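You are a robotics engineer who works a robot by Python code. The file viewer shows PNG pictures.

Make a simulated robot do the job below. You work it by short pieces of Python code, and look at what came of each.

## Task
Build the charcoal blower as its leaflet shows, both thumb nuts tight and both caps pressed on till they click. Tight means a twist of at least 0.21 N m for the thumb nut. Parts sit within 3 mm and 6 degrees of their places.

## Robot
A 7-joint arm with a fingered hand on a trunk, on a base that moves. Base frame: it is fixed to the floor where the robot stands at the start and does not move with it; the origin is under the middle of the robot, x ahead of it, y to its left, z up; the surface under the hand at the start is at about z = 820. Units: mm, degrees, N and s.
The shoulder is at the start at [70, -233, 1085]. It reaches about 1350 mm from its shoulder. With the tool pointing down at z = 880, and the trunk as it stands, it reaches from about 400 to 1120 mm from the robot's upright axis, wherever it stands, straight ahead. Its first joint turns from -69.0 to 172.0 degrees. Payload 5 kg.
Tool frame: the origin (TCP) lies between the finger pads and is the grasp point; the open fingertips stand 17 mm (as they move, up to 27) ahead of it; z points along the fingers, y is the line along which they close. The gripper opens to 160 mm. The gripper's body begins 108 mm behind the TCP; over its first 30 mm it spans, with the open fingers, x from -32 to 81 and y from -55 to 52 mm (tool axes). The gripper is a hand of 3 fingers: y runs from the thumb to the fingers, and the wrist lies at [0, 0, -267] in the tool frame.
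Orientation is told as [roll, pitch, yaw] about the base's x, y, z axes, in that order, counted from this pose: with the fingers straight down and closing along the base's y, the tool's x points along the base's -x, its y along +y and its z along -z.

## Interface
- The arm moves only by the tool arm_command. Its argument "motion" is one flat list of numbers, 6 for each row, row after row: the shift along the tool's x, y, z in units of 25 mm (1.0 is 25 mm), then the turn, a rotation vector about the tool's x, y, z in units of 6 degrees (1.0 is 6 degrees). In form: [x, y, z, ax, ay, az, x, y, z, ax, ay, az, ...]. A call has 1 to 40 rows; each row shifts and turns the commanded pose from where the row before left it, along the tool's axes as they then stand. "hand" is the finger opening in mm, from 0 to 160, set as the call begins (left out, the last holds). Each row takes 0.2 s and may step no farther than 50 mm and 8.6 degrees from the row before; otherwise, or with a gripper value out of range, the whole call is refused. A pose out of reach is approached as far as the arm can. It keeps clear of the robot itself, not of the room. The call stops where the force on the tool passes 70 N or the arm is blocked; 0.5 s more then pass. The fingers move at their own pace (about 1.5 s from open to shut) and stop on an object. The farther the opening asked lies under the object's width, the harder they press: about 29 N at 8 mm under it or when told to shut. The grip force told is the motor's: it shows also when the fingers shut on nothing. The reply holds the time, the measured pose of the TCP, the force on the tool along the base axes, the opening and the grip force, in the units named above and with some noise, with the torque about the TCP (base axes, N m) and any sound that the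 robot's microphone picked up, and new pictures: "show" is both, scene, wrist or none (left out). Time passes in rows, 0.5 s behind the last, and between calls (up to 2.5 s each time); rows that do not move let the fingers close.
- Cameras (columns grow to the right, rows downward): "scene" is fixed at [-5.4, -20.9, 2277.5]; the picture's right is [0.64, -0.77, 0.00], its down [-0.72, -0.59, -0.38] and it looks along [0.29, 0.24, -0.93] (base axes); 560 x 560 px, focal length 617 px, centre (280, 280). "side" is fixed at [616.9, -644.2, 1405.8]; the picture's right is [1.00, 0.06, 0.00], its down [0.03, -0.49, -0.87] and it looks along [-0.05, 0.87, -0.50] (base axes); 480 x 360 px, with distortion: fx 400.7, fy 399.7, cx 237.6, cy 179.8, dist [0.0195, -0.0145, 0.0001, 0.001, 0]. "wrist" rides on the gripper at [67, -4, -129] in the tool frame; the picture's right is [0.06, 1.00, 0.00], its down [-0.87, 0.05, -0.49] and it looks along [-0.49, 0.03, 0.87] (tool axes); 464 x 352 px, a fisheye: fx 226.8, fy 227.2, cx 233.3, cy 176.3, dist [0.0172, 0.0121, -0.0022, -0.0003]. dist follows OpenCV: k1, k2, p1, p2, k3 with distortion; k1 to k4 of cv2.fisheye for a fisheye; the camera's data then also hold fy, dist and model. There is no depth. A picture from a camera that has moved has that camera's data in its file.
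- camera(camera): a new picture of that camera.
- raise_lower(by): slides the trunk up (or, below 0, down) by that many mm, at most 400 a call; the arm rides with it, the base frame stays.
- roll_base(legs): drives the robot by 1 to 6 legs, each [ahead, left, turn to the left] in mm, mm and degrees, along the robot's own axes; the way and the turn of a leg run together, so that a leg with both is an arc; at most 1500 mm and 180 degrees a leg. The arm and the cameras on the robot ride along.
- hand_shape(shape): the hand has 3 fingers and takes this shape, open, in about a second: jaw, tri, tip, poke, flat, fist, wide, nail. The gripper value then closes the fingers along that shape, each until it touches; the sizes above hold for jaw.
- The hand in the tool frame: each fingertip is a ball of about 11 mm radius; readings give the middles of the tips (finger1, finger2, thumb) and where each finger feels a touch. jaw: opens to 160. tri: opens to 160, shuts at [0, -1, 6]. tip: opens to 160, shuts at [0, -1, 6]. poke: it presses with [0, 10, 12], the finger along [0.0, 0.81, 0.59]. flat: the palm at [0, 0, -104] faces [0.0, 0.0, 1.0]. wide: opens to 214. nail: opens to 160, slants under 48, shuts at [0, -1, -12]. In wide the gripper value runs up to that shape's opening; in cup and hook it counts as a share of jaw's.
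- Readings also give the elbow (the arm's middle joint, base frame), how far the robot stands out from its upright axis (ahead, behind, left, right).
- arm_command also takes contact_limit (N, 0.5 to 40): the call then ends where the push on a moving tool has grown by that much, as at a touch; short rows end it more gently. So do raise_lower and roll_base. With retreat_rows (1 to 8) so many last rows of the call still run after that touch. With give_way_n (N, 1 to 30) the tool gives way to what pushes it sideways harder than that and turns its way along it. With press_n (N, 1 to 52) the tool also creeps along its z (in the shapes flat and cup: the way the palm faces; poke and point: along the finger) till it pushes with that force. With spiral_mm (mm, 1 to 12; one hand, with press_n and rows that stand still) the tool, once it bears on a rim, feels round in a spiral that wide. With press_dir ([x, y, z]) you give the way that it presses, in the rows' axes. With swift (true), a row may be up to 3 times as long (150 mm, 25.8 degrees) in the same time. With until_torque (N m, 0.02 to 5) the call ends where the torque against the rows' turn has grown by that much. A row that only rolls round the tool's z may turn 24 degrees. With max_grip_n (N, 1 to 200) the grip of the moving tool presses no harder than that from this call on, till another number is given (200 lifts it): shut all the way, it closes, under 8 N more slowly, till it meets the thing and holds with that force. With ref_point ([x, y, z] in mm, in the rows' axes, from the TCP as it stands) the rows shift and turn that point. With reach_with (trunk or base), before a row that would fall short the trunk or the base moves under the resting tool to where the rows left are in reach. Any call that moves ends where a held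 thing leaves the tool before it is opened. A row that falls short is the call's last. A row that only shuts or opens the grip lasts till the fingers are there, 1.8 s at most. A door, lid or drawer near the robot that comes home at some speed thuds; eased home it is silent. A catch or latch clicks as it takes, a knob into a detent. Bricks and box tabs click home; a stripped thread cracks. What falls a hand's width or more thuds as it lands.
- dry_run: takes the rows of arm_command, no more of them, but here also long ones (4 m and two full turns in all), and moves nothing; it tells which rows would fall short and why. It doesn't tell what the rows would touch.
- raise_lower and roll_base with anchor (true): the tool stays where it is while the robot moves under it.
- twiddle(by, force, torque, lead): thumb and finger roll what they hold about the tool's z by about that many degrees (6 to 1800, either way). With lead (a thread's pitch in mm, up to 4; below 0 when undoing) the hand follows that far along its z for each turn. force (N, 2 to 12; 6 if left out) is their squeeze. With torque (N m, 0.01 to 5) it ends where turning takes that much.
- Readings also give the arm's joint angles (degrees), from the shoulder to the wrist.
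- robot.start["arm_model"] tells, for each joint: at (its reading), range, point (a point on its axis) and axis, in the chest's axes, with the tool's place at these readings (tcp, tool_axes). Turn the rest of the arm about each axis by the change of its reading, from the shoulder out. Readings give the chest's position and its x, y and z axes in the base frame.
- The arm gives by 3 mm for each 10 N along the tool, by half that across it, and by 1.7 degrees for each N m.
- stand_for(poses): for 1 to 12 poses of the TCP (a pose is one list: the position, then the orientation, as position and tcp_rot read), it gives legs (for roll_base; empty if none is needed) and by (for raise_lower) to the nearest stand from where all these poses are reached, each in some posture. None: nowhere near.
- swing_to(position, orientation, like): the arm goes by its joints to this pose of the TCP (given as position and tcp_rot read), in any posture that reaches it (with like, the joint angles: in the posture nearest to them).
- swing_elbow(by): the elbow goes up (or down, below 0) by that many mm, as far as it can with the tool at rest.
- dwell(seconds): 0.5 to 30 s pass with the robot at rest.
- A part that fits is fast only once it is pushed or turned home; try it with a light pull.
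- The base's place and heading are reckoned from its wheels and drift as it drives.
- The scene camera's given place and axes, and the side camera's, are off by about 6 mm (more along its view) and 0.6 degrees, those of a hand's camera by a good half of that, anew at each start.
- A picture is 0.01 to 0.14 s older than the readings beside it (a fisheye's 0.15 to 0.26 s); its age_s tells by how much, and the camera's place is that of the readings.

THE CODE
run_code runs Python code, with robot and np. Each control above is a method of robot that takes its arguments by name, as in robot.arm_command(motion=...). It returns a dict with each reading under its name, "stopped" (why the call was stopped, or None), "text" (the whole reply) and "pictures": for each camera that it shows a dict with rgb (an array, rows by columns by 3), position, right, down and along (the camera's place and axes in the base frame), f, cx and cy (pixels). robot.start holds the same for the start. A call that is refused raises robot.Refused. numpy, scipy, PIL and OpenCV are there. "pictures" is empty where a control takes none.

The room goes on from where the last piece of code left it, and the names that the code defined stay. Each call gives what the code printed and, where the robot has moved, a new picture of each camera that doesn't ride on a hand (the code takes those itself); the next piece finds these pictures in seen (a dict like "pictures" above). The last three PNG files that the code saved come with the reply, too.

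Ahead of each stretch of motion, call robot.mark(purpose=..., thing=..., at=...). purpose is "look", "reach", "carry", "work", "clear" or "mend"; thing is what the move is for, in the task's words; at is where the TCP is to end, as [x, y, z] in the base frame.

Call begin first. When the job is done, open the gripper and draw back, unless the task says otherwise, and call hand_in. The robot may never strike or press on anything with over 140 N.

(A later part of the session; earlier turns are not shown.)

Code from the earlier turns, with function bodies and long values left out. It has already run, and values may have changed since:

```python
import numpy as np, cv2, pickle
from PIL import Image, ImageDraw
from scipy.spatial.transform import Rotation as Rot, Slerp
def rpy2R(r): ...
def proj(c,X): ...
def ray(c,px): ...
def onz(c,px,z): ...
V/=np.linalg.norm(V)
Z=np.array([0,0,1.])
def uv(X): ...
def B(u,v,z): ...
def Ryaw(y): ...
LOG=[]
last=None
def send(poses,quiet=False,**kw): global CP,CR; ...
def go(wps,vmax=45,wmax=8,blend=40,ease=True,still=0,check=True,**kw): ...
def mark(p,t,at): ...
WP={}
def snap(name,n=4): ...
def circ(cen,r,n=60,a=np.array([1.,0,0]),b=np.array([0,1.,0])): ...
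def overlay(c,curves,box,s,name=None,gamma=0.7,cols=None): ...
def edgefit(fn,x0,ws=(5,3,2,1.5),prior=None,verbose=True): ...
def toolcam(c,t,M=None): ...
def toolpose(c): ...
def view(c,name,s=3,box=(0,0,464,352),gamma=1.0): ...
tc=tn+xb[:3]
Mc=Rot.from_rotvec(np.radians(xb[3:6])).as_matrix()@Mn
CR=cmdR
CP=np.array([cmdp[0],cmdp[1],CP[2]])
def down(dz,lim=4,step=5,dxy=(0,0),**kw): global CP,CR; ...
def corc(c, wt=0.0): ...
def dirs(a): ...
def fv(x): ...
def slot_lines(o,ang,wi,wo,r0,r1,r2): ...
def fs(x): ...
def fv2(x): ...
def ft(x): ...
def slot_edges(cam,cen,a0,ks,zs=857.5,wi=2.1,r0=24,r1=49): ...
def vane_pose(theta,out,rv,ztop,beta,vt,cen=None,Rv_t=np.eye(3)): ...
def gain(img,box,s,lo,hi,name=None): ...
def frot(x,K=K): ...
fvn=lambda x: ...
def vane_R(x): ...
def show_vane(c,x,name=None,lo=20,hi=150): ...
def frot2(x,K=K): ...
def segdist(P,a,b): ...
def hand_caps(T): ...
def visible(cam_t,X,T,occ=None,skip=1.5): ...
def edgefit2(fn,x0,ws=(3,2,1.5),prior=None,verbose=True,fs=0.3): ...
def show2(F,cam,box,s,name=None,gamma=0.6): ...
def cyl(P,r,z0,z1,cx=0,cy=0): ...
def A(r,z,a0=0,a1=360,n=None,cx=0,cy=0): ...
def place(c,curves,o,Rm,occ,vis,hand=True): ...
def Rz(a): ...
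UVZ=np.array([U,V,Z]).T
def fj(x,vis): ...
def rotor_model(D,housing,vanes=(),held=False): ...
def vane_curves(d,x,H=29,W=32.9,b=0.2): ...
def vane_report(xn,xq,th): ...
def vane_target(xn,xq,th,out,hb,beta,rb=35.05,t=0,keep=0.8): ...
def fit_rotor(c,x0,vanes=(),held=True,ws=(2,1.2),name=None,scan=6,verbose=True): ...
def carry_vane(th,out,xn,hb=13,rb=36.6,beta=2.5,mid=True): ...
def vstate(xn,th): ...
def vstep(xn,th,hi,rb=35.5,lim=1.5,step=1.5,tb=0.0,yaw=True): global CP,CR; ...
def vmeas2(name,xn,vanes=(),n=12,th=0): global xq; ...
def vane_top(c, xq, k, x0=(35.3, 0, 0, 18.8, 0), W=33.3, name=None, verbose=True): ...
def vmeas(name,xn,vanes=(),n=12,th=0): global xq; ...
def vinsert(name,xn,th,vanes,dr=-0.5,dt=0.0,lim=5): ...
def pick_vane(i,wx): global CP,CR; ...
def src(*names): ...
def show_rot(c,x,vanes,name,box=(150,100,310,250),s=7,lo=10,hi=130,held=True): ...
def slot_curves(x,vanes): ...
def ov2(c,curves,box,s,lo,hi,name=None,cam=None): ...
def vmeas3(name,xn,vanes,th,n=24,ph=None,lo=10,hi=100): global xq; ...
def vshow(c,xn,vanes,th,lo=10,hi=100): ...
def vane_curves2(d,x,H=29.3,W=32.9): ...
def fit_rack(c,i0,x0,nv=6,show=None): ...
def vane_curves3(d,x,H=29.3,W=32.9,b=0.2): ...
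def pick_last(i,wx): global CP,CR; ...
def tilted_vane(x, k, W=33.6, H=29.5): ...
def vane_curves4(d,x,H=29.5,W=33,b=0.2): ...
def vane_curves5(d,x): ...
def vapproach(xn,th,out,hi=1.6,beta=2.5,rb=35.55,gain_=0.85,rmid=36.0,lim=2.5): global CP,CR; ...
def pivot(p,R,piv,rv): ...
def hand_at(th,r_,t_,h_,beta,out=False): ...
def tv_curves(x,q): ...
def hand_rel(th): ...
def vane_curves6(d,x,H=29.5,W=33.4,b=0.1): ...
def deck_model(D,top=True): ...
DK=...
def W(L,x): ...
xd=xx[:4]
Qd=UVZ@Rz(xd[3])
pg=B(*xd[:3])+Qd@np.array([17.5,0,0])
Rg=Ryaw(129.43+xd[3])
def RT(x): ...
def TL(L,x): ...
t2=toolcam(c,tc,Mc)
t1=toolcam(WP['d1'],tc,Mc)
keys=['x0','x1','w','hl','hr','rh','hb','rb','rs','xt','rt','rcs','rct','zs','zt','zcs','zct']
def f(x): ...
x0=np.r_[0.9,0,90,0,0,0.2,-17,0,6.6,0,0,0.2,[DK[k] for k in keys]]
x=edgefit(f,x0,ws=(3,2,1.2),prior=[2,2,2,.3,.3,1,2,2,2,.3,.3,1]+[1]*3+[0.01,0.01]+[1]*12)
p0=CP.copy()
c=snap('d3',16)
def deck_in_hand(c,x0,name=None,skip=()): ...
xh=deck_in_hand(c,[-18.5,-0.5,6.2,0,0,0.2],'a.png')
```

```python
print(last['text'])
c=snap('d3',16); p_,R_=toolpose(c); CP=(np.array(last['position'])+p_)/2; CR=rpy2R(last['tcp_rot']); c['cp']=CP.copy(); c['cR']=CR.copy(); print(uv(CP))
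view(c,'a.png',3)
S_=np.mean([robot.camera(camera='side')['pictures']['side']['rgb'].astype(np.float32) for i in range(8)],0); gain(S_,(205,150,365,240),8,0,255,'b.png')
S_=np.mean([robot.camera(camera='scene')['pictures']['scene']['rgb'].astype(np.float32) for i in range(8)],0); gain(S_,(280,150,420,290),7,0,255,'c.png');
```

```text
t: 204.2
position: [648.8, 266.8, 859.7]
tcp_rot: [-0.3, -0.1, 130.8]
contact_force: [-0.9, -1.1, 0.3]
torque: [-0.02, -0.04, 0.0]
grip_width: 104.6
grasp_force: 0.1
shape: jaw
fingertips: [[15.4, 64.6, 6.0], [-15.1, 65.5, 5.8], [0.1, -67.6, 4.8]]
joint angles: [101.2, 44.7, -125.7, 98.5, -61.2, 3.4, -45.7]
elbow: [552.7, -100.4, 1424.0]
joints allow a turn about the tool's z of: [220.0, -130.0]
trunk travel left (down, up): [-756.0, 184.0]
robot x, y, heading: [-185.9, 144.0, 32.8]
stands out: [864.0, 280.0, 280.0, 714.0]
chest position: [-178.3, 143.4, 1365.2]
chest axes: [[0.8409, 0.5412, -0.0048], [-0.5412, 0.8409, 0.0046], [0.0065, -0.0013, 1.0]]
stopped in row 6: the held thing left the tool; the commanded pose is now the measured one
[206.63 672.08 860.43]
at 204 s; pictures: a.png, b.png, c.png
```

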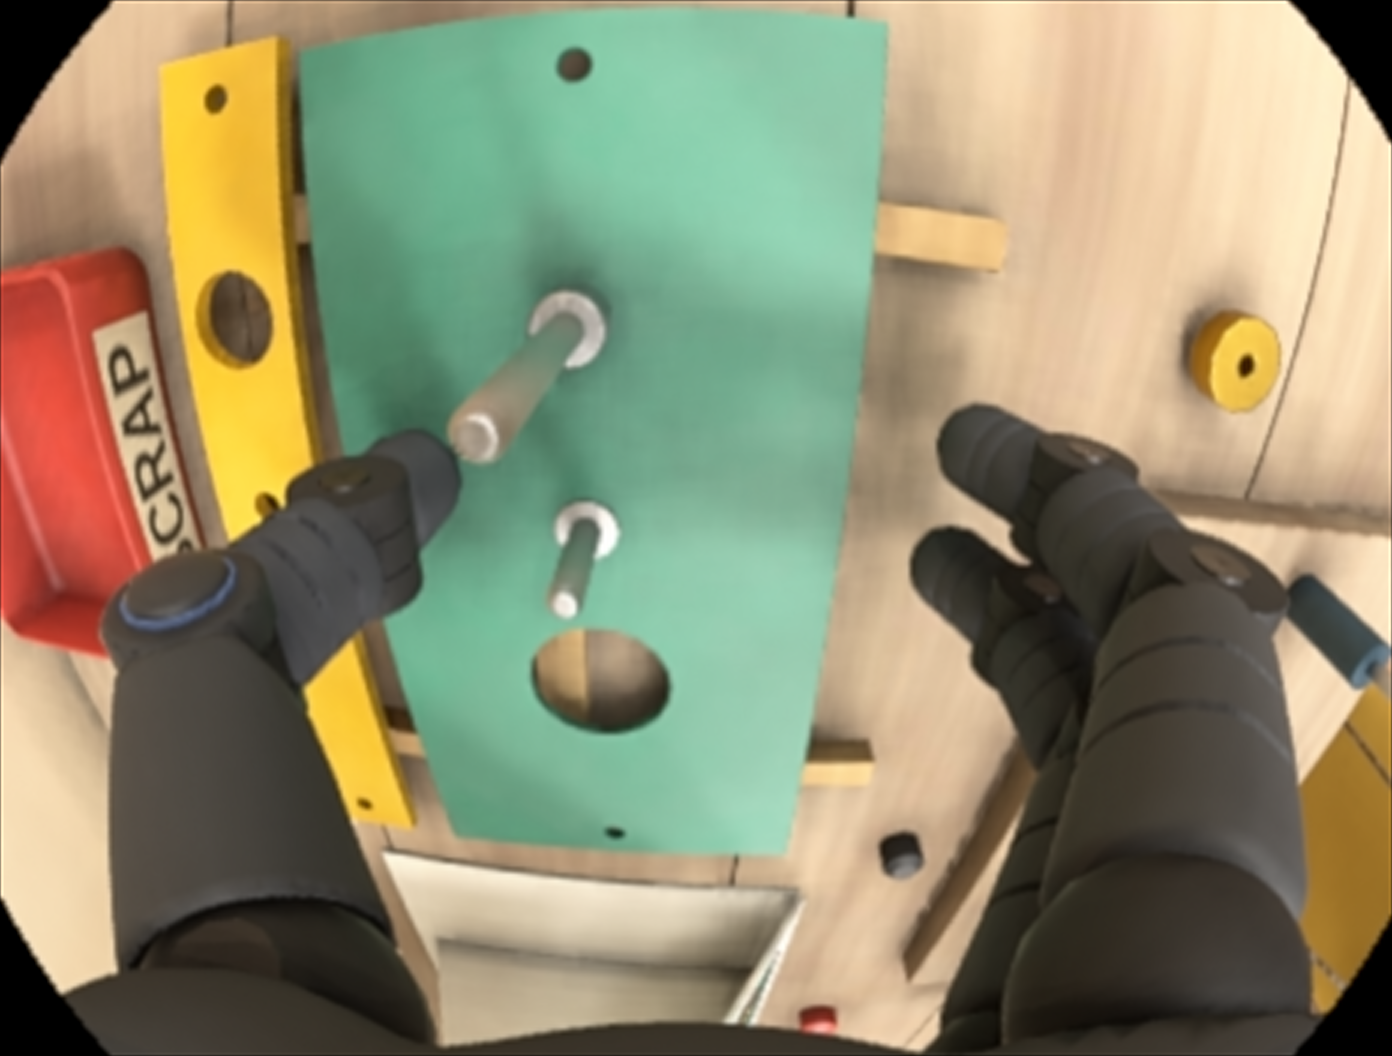

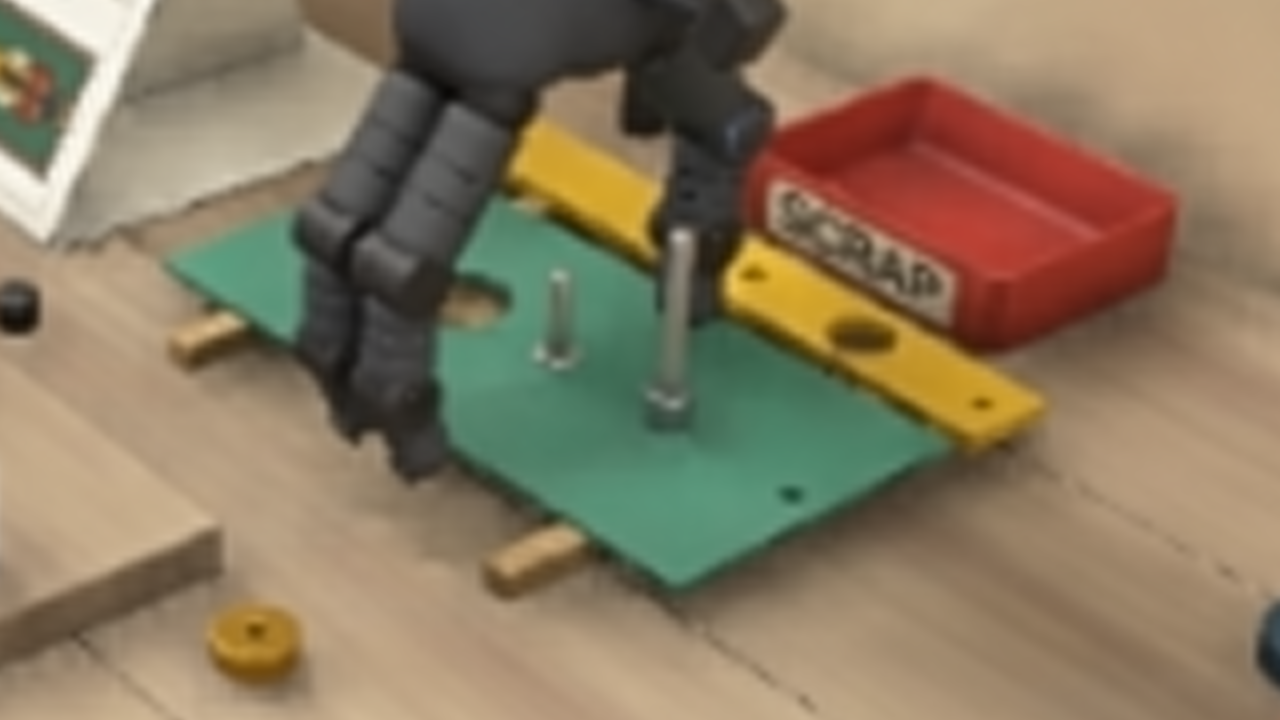

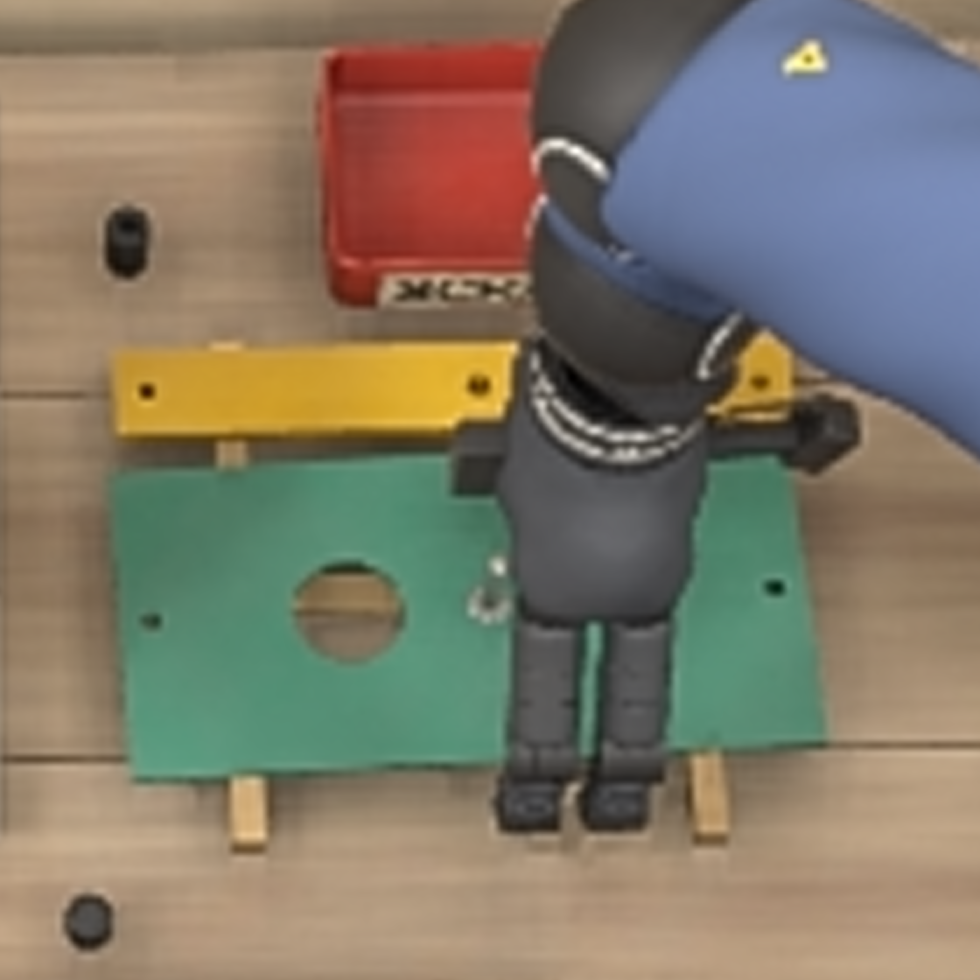

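```python
for l in LOG[:22]:
    print(round(l['t'],1),uv(l['position']).round(1),'F',l.get('mean force',l['contact_force']),'w',l['grip_width'],'g',l['grasp_force'],l['shape'],l['fingertips'],l.get('touch'))
ims=[gain(WP[k]['rgb'],(170,90,300,260),3.5,0,200) for k in ('rot3','rot4','h1','h2','h3')]
Image.fromarray(np.hstack(ims)).save('a.png')
gain(WP['d3']['rgb'],(250,225,320,300),14,0,255,'b.png'); gain(WP['m9']['rgb'],(135,225,305,335),7,0,255,'c.png');
```

```text
0.9 [ 405.2  563.1 1128.1] F [-0.6, 0.2, 0.3] w 160.0 g 0.0 tri [[14.3, 89.6, 7.4], [-15.5, 90.0, 7.0], [0.3, -91.8, 5.4]] None
3.5 [442.8 543.5 924.6] F [0.2, 0.1, 0.0] w 48.3 g 0.1 tri [[14.5, 34.6, 7.2], [-15.0, 35.3, 7.3], [-0.3, -36.2, 4.6]] None
5.1 [530.7 506.3 893.1] F [0.1, 0.4, -0.9] w 38.7 g 0.1 tri [[15.4, 30.2, 5.7], [-15.1, 30.2, 6.9], [-0.5, -30.7, 5.4]] None
6.0 [530.1 506.6 857.3] F [-0.5, 0.1, -0.4] w 26.6 g 0.0 tri [[14.8, 20.6, 5.0], [-14.9, 20.6, 5.2], [0.2, -19.5, 2.3]] None
7.3 [531.3 506.7 859. ] F [0.07, 0.09, 0.56] w 13.9 g 14.3 tri [[14.8, 17.5, 6.2], [-14.6, 18.6, 6.7], [0.1, -17.6, 3.8]] [[8.8, 14.1, 17.5], [-9.2, 16.2, 18.4], [-0.6, -8.7, 5.3]]
8.7 [531.6 506.2 928.8] F [0.2, 0.0, -1.3] w 13.6 g 14.0 tri [[15.5, 15.3, 6.8], [-14.7, 16.0, 6.0], [0.1, -16.2, 4.1]] [[8.1, 11.6, 5.8], [-8.3, 11.7, 7.2], [0.0, -7.3, 5.1]]
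12.6 [ 530.6  506.6 1206.3] F [-0.6, 0.7, -1.6] w 11.5 g 13.6 tri [[15.5, 15.3, 6.8], [-14.7, 16.0, 6.0], [0.1, -16.2, 4.1]] [[8.2, 11.5, 7.1], [-9.5, 10.7, 7.0], [0.0, -7.6, 5.2]]
15.2 [ -57.6  662.2 1208.5] F [-0.4, -0.8, -1.7] w 10.7 g 13.7 tri [[15.5, 15.3, 6.8], [-14.7, 16.0, 6.0], [0.1, -16.2, 4.1]] [[7.6, 11.0, 6.5], [-9.8, 10.5, 6.8], [0.3, -7.1, 4.7]]
17.1 [ -5.  548.4 999.7] F [0.3, -0.1, -1.9] w 11.9 g 14.1 tri [[15.5, 15.3, 6.8], [-15.1, 17.5, 6.5], [0.1, -16.2, 4.1]] [[7.9, 11.0, 6.5], [-9.3, 12.3, 5.9], [-0.2, -6.8, 5.3]]
19.2 [ 28.4 461.4 926.5] F [-0.5, -0.6, -0.9] w 11.9 g 14.1 tri [[15.5, 15.3, 6.8], [-15.1, 17.5, 6.5], [-0.1, -15.0, 4.1]] [[8.2, 11.3, 6.2], [-9.3, 11.0, 5.9], [-0.4, -6.3, 4.9]]
21.9 [ 27.7 460.  883.1] F [-0.3, 0.8, 1.9] w 12.5 g 13.6 tri [[15.5, 15.3, 6.8], [-15.7, 15.7, 5.6], [0.0, -16.8, 4.2]] [[9.5, 11.6, 8.0], [-9.1, 10.9, 6.3], [0.1, -7.1, 4.9]]
23.1 [ 27.7 459.7 882.8] F [0.41, 0.13, 0.86] w 26.2 g 0.0 tri [[15.2, 23.7, 5.6], [-15.2, 24.4, 6.2], [-0.2, -24.5, 4.9]] None
25.3 [-141.7  479.  1019.3] F [0.4, 0.5, -0.4] w 26.1 g 0.0 tri [[15.2, 23.7, 5.6], [-15.2, 24.4, 6.2], [-0.2, -24.5, 4.9]] None
26.2 [-142.1  479.  1019.3] F [0.2, 0.0, -0.1] w 150.3 g 0.1 tip [[14.5, 88.9, 7.3], [-14.7, 88.7, 7.1], [1.1, -90.1, 4.6]] None
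28.6 [-409.9  371.1  915.8] F [0.2, 0.1, -0.1] w 27.6 g 2.1 tip [[15.3, 21.5, 7.6], [-15.2, 21.1, 7.2], [-0.3, -31.6, 5.2]] None
29.6 [-409.3  369.9  915.4] F [0.1, -0.5, 0.1] w 159.7 g 0.1 nail [[15.1, 84.9, 9.0], [-15.5, 85.3, 7.9], [-0.1, -90.6, 6.2]] None
32.9 [-411.4  371.6  889.1] F [0.12, 0.0, -0.06] w 13.3 g 0.0 nail [[15.2, 14.8, -13.2], [-14.8, 15.1, -12.5], [-0.2, -18.0, -15.6]] None
33.8 [-411.4  371.6  889.2] F [0.3, -0.4, -0.1] w 157.8 g 0.1 jaw [[15.0, 85.5, 8.4], [-15.4, 84.0, 8.1], [0.4, -89.9, 5.9]] None
38.8 [-410.7  371.5  883.1] F [-0.23, -0.31, 0.1] w 7.6 g 0.0 jaw [[15.2, 14.4, 5.9], [-14.6, 13.3, 6.2], [0.2, -15.9, 4.8]] None
40.1 [-410.9  372.6  857.7] F [0.1, 0.1, 0.1] w 7.6 g 0.1 jaw [[15.2, 14.4, 5.9], [-14.6, 13.3, 6.2], [0.2, -15.9, 4.8]] None
41.2 [-411.3  372.5  857.2] F [0.03, -0.13, 0.07] w 0.0 g 7.9 jaw [[15.1, 9.7, 5.8], [-14.9, 9.9, 6.8], [-0.3, -10.7, 4.6]] [[13.5, 1.9, 6.0], [-15.0, 1.1, 6.4], [0.3, -2.0, 5.3]]
45.7 [ 51.1 472.7 911.2] F [-0.3, -0.3, -0.3] w 0.0 g 7.8 jaw [[15.1, 9.7, 5.8], [-14.9, 9.9, 6.8], [-0.3, -10.7, 4.6]] [[15.2, 1.9, 6.4], [-15.4, 1.0, 5.8], [-0.1, -1.3, 4.9]]
at 204 s; pictures: b.png, c.png
```

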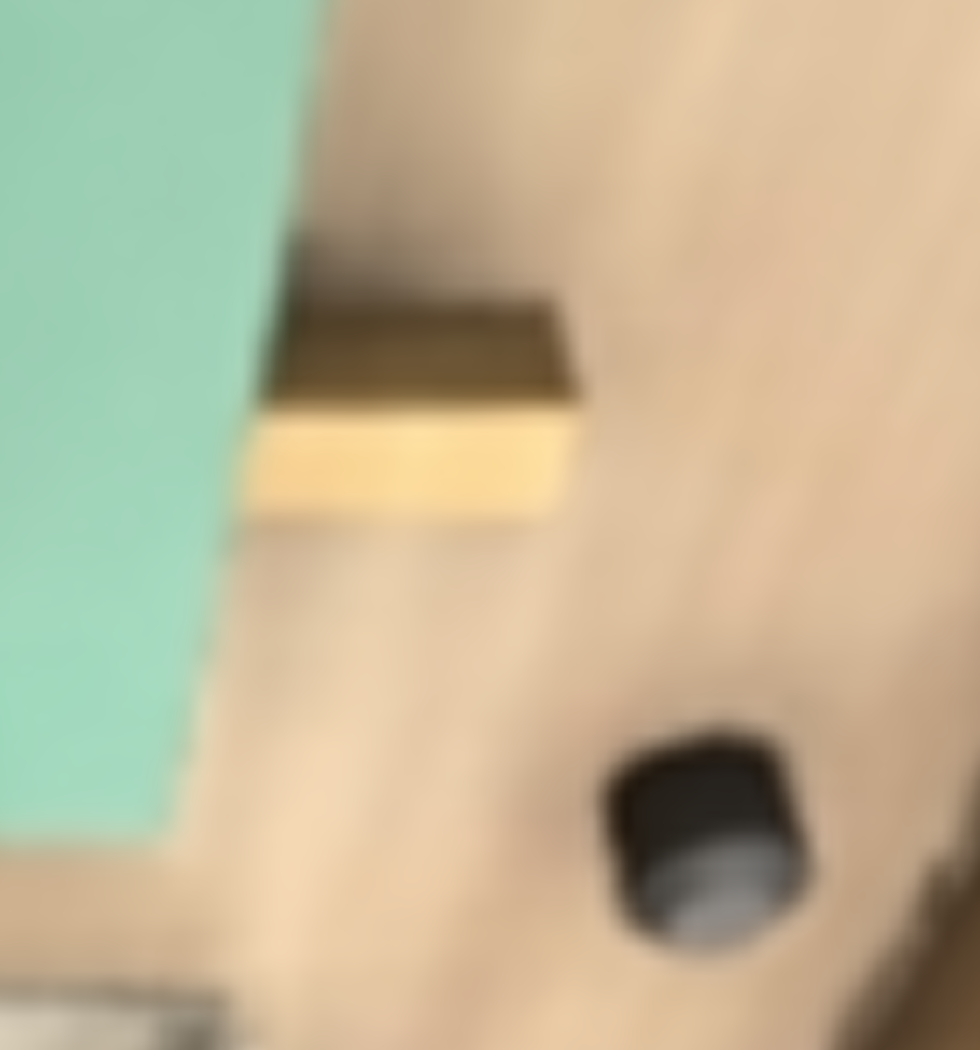

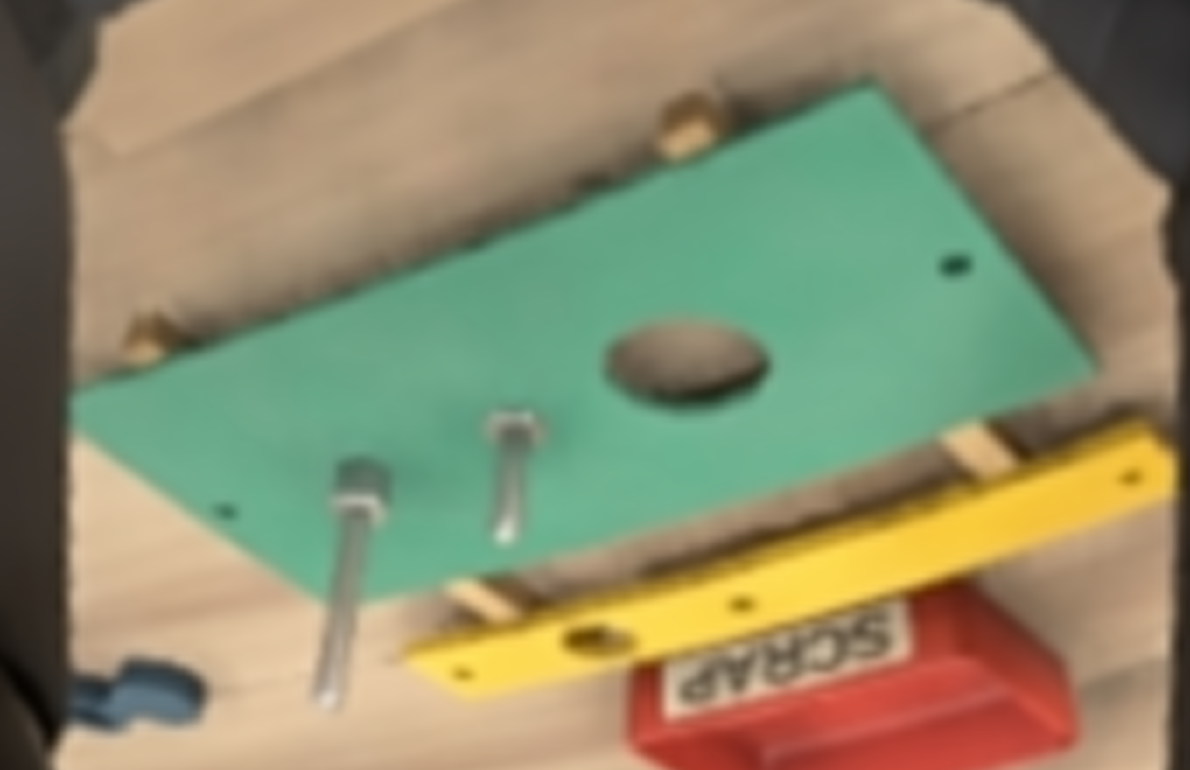

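```python
ims=[gain(WP[k]['rgb'],(170,90,300,260),3,0,200) for k in ('rot4','lf1','h1','h2')]
Image.fromarray(np.hstack(ims)).save('a.png')
c=WP['d3']; t3=toolcam(c,tc,Mc)
def f(x):
    L=TL(deck_model(DK),x); L[0]=L[0][[0,1,2,3,4,20,21,22,23,24,25,26,27,28,29]]
    return [(t3,l) for l in L[:7]]
x=edgefit(f,[-17,-26,24.5,0,0,-2.8],ws=(8,5,3,2,1.2),prior=[5,5,3,.5,.5,3]); xh3=x; overlay(t3,TL(deck_model(DK),x),(40,0,340,300),4,'b.png',1.0)
Pw=CP+CR@x[:3]; print('deck origin',uv(Pw),'yaw',np.degrees(np.arctan2(*(uv(CR@RT(x)[:,0])[[1,0]]))))
# stick: top corner and bottom corner at the near end (d3), top and bottom lines
d3=corc(c)
def px(X,Y,box=(250,225),s=14): return np.array([box[0]+(X+.5)/s-.5,box[1]+(Y+.5)/s-.5])
for zt in (829,831,833):
    P=onz(d3,px(583,405),zt); r_=ray(d3,px(555,300)); o=d3['position']; t=((P-o)[:2]@r_[:2])/(r_[:2]@r_[:2]); print(zt,uv(P),uv(o+r_*t), uv(onz(d3,px(555,520),zt)))
```

```text
fit [-19.65 -24.93  25.24  -0.37   0.05  -2.12] sd [0.05 0.05 0.07 0.12 0.05 0.03] n 147 med|r| 0.10
deck origin [186.35 696.67 835.35] yaw 3.4878863192458502
Traceback (most recent call last):
  File "code124", line 13, in <module>
    P=onz(d3,px(583,405),zt); r_=ray(d3,px(555,300)); o=d3['position']; t=((P-o)[:2]@r_[:2])/(r_[:2]@r_[:2]); print(zt,uv(P),uv(o+r_*t), uv(onz(d3,px(555,520),zt)))
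                                                                           ~~~~~~~~~^~~~~~~
ValueError: matmul: Input operand 1 has a mismatch in its core dimension 0, with gufunc signature (n?,k),(k,m?)->(n?,m?) (size 1 is different from 2)
at 204 s; pictures: a.png, b.png
```

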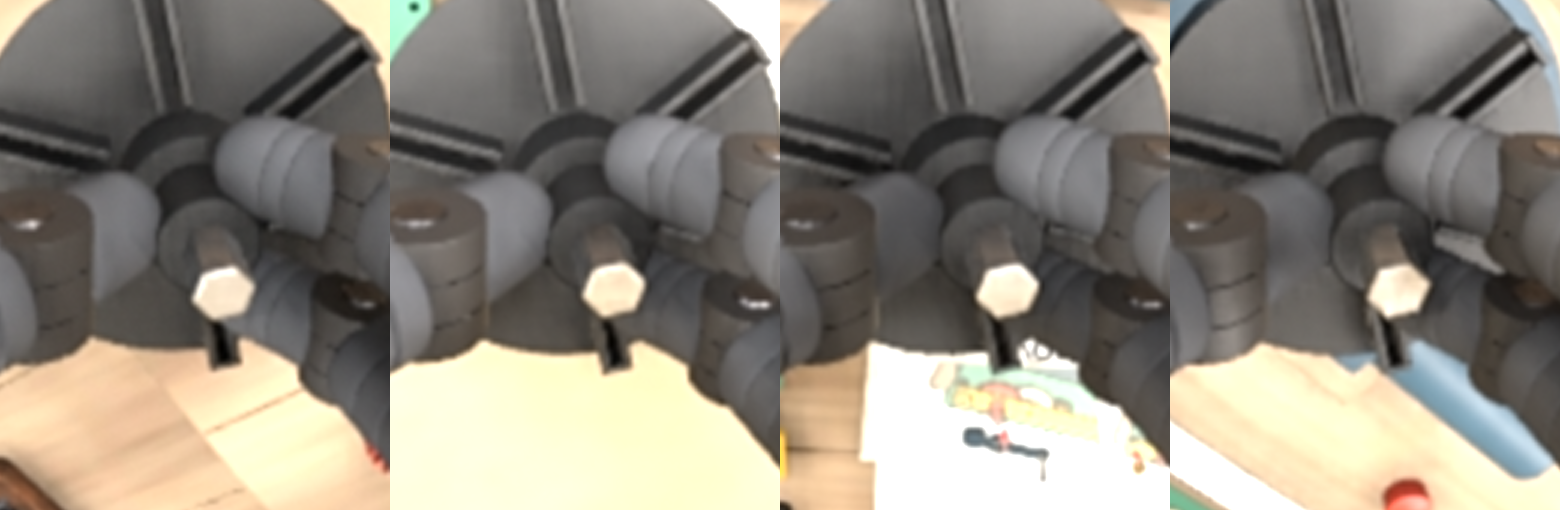

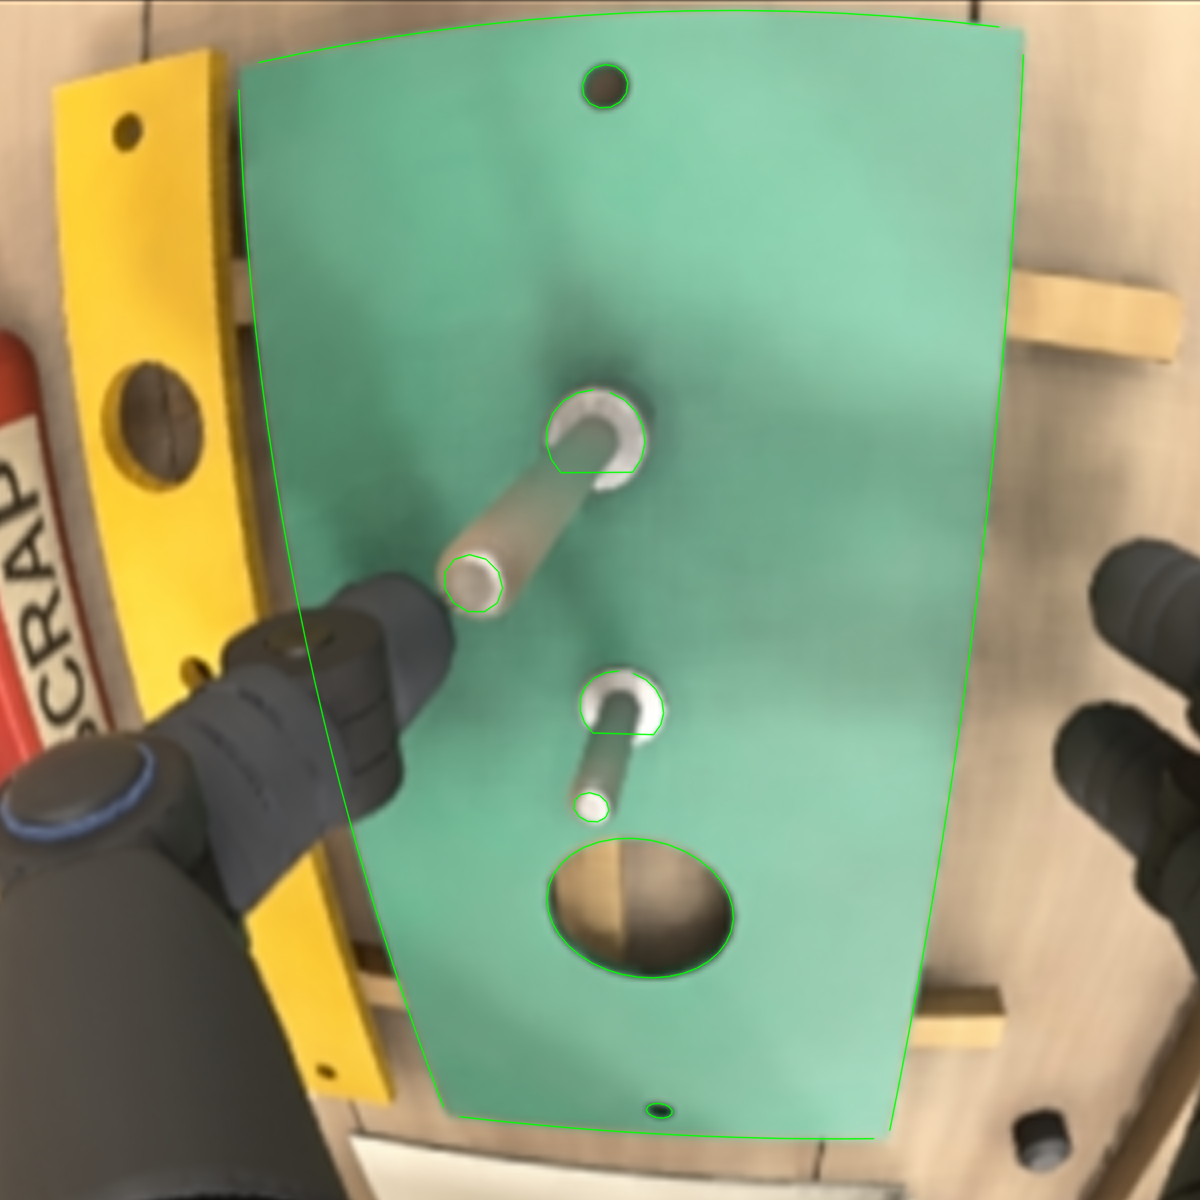

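```python
def ray1(c,p): return np.ravel(ray(c,p))
def onz1(c,p,z): return np.ravel(onz(c,p,z))
def drop(cam,ptop,pbot,zt):
    P=onz1(cam,ptop,zt); r_=ray1(cam,pbot); o=cam['position']; t=((P-o)[:2]@r_[:2])/(r_[:2]@r_[:2]); return uv(P),uv(o+r_*t)
for zt in (830,832): print(zt,drop(d3,px(583,405),px(555,300),zt), uv(onz1(d3,px(555,520),zt)))
# rectified vertical plane through the bridge's near face, and the big hole's far wall
gain(c['rgb'],(170,200,232,252),18,0,230,'a.png')
gain(WP['d2']['rgb'],(30,0,110,140),8,0,255,'b.png')
o=CP+CR@xh3[:3]; Q=CR@RT(xh3)
L=[circ([DK['hb'],0,-t],DK['rb'],60)@Q.T+o for t in (0,2,3,4)]
ov2(c,L,(170,200,232,252),18,0,160,'c.png');
```

```text
830 (array([100.68, 601.81, 830.  ]), array([100.61, 601.96, 819.27])) [ 87.45 600.59 830.  ]
832 (array([102.91, 602.76, 832.  ]), array([102.84, 602.92, 821.41])) [ 89.85 601.56 832.  ]
at 204 s; pictures: a.png, b.png, c.png
```

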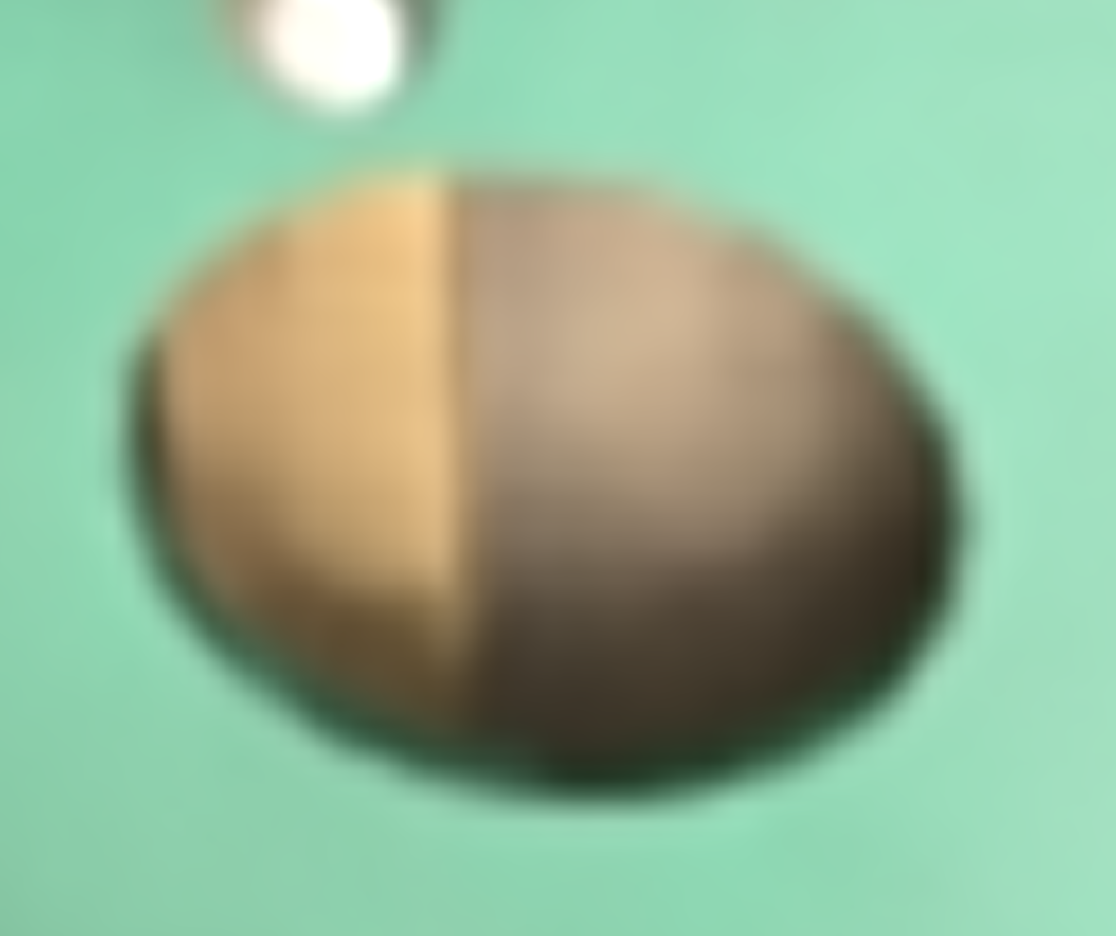

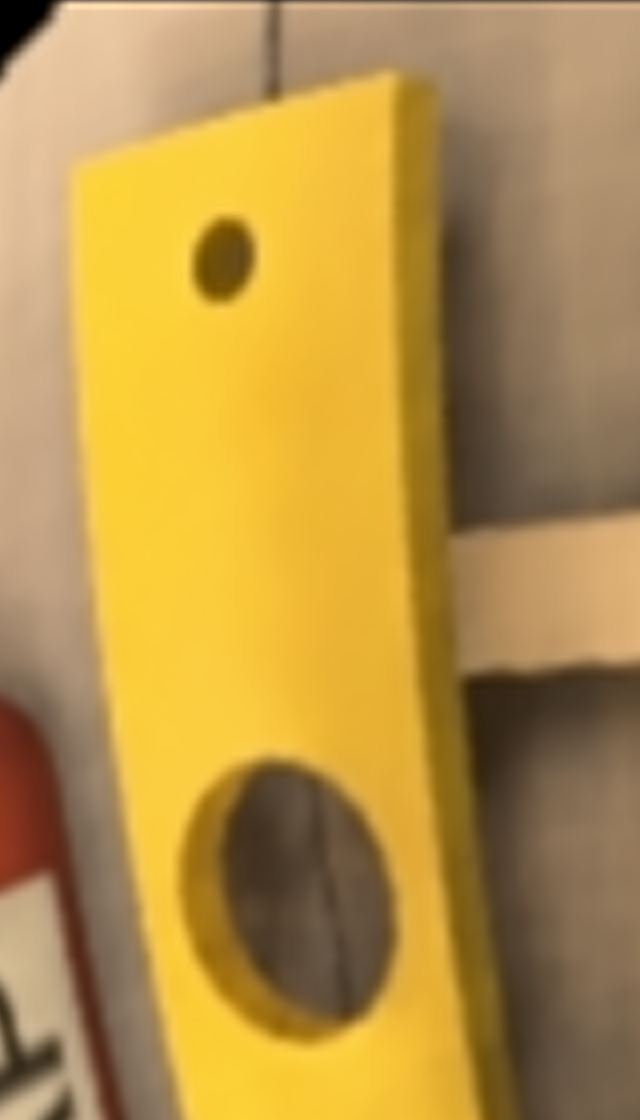

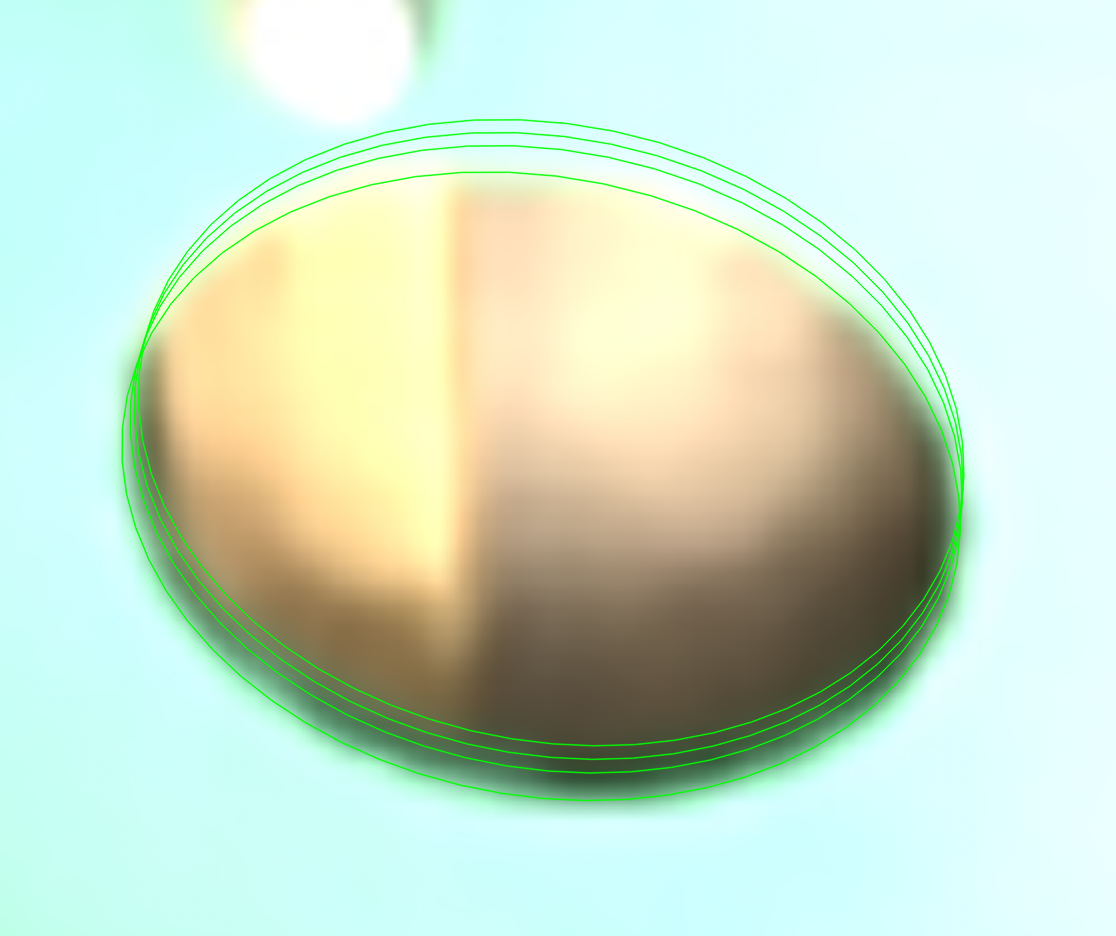

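```python
CP=np.array(last['position'],float); CR=rpy2R(last['tcp_rot'])
mark('mend','deck',B(206,648,850))
r=down(12,lim=4,step=3); print(r['text'].split('\n')[-1])
```

```text
t=205.6 uv=[206.08 670.8  852.4 ] rot=[-0.3, -0.1, 130.8] F=[-0.6, -1.4, -0.1] T=[0.02, 0.01, -0.04] w=109.3 g=0.2 stop=stopped in row 4: the force on the tool changed by as much as was asked; the commanded pose now lies on the row's line, as far along as the tool got
   tips [[15.3, 64.6, 7.4], [-15.1, 65.5, 5.8], [0.1, -67.6, 4.8]] J [100.5, 44.5, -125.6, 98.1, -60.8, 3.0, -45.8] ["joints allow a turn about the tool's z of: [220.0, -130.0]", "stopped in row 4: the force on the tool changed by as much as was asked; the commanded pose now lies on the row's line, as far along as the tool got"]
   meas-cmd [0.05 0.22 4.7 ] [0. 0. 0.]
stopped in row 4: the force on the tool changed by as much as was asked; the commanded pose now lies on the row's line, as far along as the tool got
at 206 s; pictures: scene, side
```

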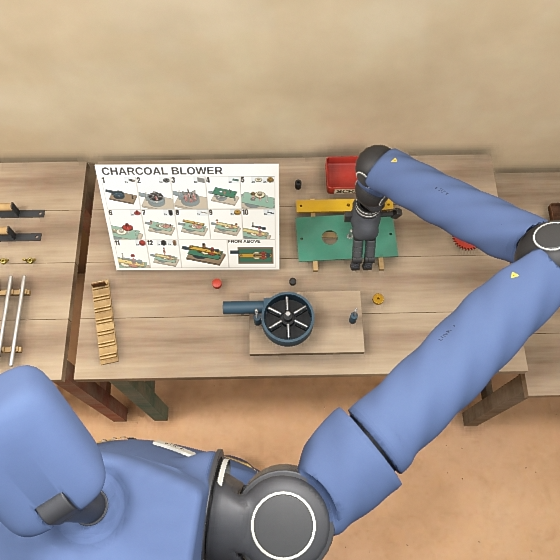

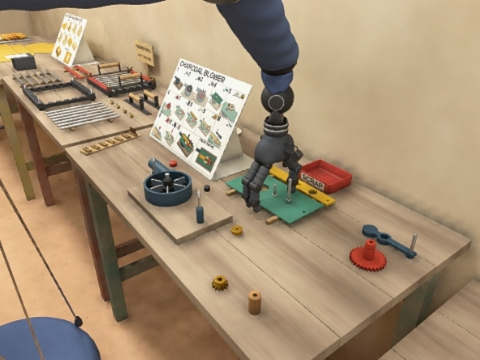

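```python
p0=CP.copy()-Z*3.6
r=send([(CP-Z*2,CR),(p0,CR)]+[(p0-V*s,CR) for s in (2,6,11,16,21,24,25,25,25)])
c=snap('d4',12); t4=toolcam(c,tc,Mc)
def deck_tool(c,x0,name=None,ws=(6,4,2,1.2),keep0=None,keep1=None,pr=(5,5,3,.5,.5,3)):
    t=toolcam(c,tc,Mc)
    def f(x):
        L=TL(deck_model(DK),x); out=[]
        for i,l in enumerate(L[:7]):
            p=proj(t,l); ok=(p[:,1]>3)
            if i<2: ok&=~((l[:,0]>-75)&(l[:,0]<30)) if (i==0) else ~((l[:,0]>-45)&(l[:,0]<35))
            out.append((l,ok))
        return out
    M=[ok for l,ok in f(np.array(x0,float))]
    x=edgefit(lambda x:[(t,l[m]) for (l,_),m in zip(f(x),M) if m.sum()>2],x0,ws=ws,prior=list(pr))
    if name: overlay(t,TL(deck_model(DK),x),(40,0,380,320),3,name,1.0)
    print('deck origin',uv(c['cp']+c['cR']@x[:3]),'yaw %.2f'%np.degrees(np.arctan2(*(uv(c['cR']@RT(x)[:,0])[[1,0]]))))
    return x
xh4=deck_tool(c,[-19.6,-25,16,0,0,-1],'a.png',ws=(10,6,4,2,1.2))
```

```text
t=207.8 uv=[205.42 647.   851.4 ] rot=[-1.2, 0.0, 130.7] F=[0.9, 0.1, 5.9] T=[0.31, -0.36, -0.03] w=109.3 g=0.1 stop=None
   tips [[15.3, 64.6, 7.4], [-15.1, 65.5, 5.8], [0.1, -67.6, 4.8]] J [100.5, 46.8, -125.5, 101.9, -60.5, 0.4, -44.7] ['mean force: [1.42, 1.15, 6.15]', 'touch: [-, -, [1.2, -74.5, 17.5]]', "joints allow a turn about the tool's z of: [220.0, -130.0]"]
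   meas-cmd [-0.61  1.42  2.62] [ 0.51 -0.75 -0.1 ]
fit [-18.53 -26.44   6.03  -3.62  -0.75  -3.58] sd [0.13 0.1  0.16 0.23 0.07 0.05] n 57 med|r| 0.20
deck origin [186.87 671.6  842.92] yaw 4.92
at 208 s; pictures: scene, side, a.png
```

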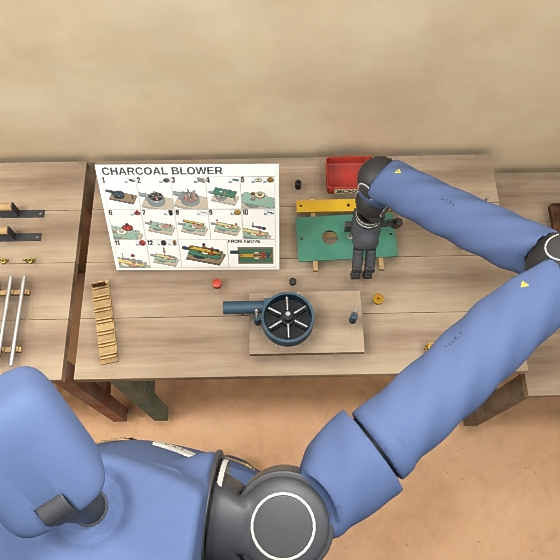

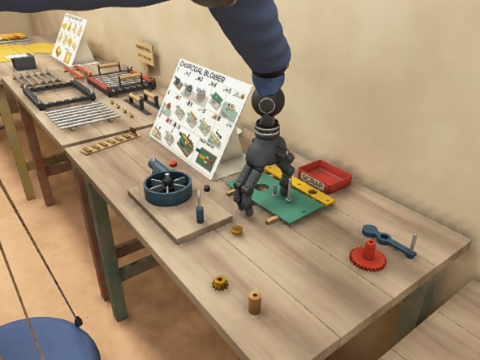

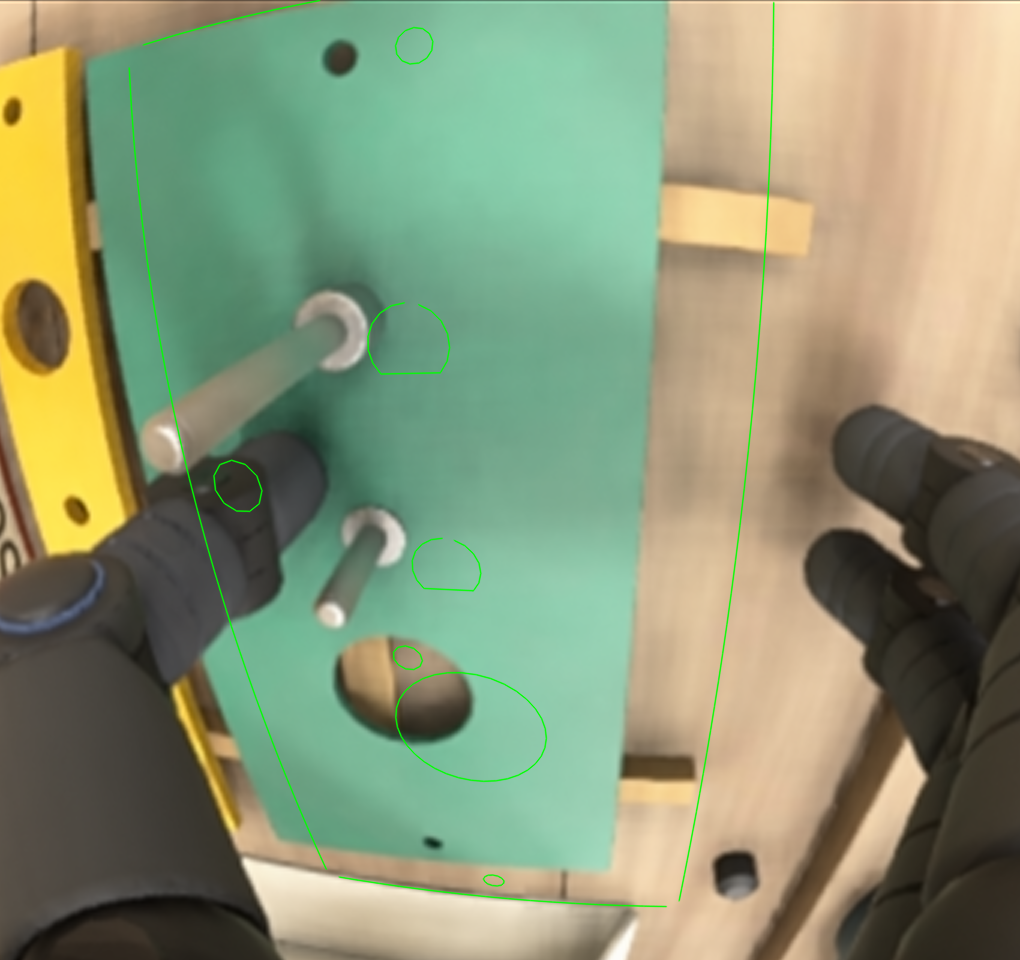

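```python
xh4=deck_tool(WP['d4'],[-19,-48,17.5,0.5,0,-2.1],None)
d=xh4[:3]-np.array([0,-67.6+15.7+3,0]); d[2]=0; p1=CP+CR@d; p1[2]=854.5; print(uv(CP),uv(p1))
mark('mend','deck',p1-V*27)
ps=[(CP+Z*3+V*1,CR),(np.r_[(CP+V*3)[:2],854.5],CR),(0.5*(np.r_[(CP+V*3)[:2],854.5]+p1)+V*1,CR),(p1,CR)]+[(p1-V*s,CR) for s in (1,4,9,14,19,24,27,27,27)]
r=send(ps,contact_limit=15)
c=snap('d5',12); xh5=deck_tool(c,[0,-52,20,0,0,-2],'a.png',ws=(10,6,4,2,1.2))
```

```text
fit [-18.38 -46.5   17.55  -1.19   0.11  -2.18] sd [0.06 0.05 0.08 0.12 0.05 0.03] n 132 med|r| 0.12
deck origin [186.51 691.72 831.5 ] yaw 3.55
[206.03 645.58 848.78] [187.71 642.74 854.5 ]
t=211.1 uv=[188.54 613.88 853.3 ] rot=[-0.3, -0.2, 130.8] F=[0.6, 0.3, -0.9] T=[0.02, 0.03, -0.01] w=109.6 g=0.0 stop=None
   tips [[15.3, 64.6, 7.4], [-15.1, 65.5, 5.8], [0.1, -67.6, 4.8]] J [98.4, 48.5, -121.7, 106.2, -63.9, -2.0, -42.3] ['mean force: [1.32, 1.01, 0.19]', 'touch: [-, -, [1.7, -55.8, 4.9]]', "joints allow a turn about the tool's z of: [220.0, -130.0]"]
   meas-cmd [ 0.83 -1.86 -1.2 ] [ 0.08  0.07 -0.  ]
fit [  1.   -50.26  19.62  -0.38  -0.06  -0.37] sd [0.13 0.05 0.14 0.13 0.05 0.04] n 107 med|r| 0.10
deck origin [187.48 666.11 835.14] yaw 1.74
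at 211 s; pictures: scene, side, a.png
```

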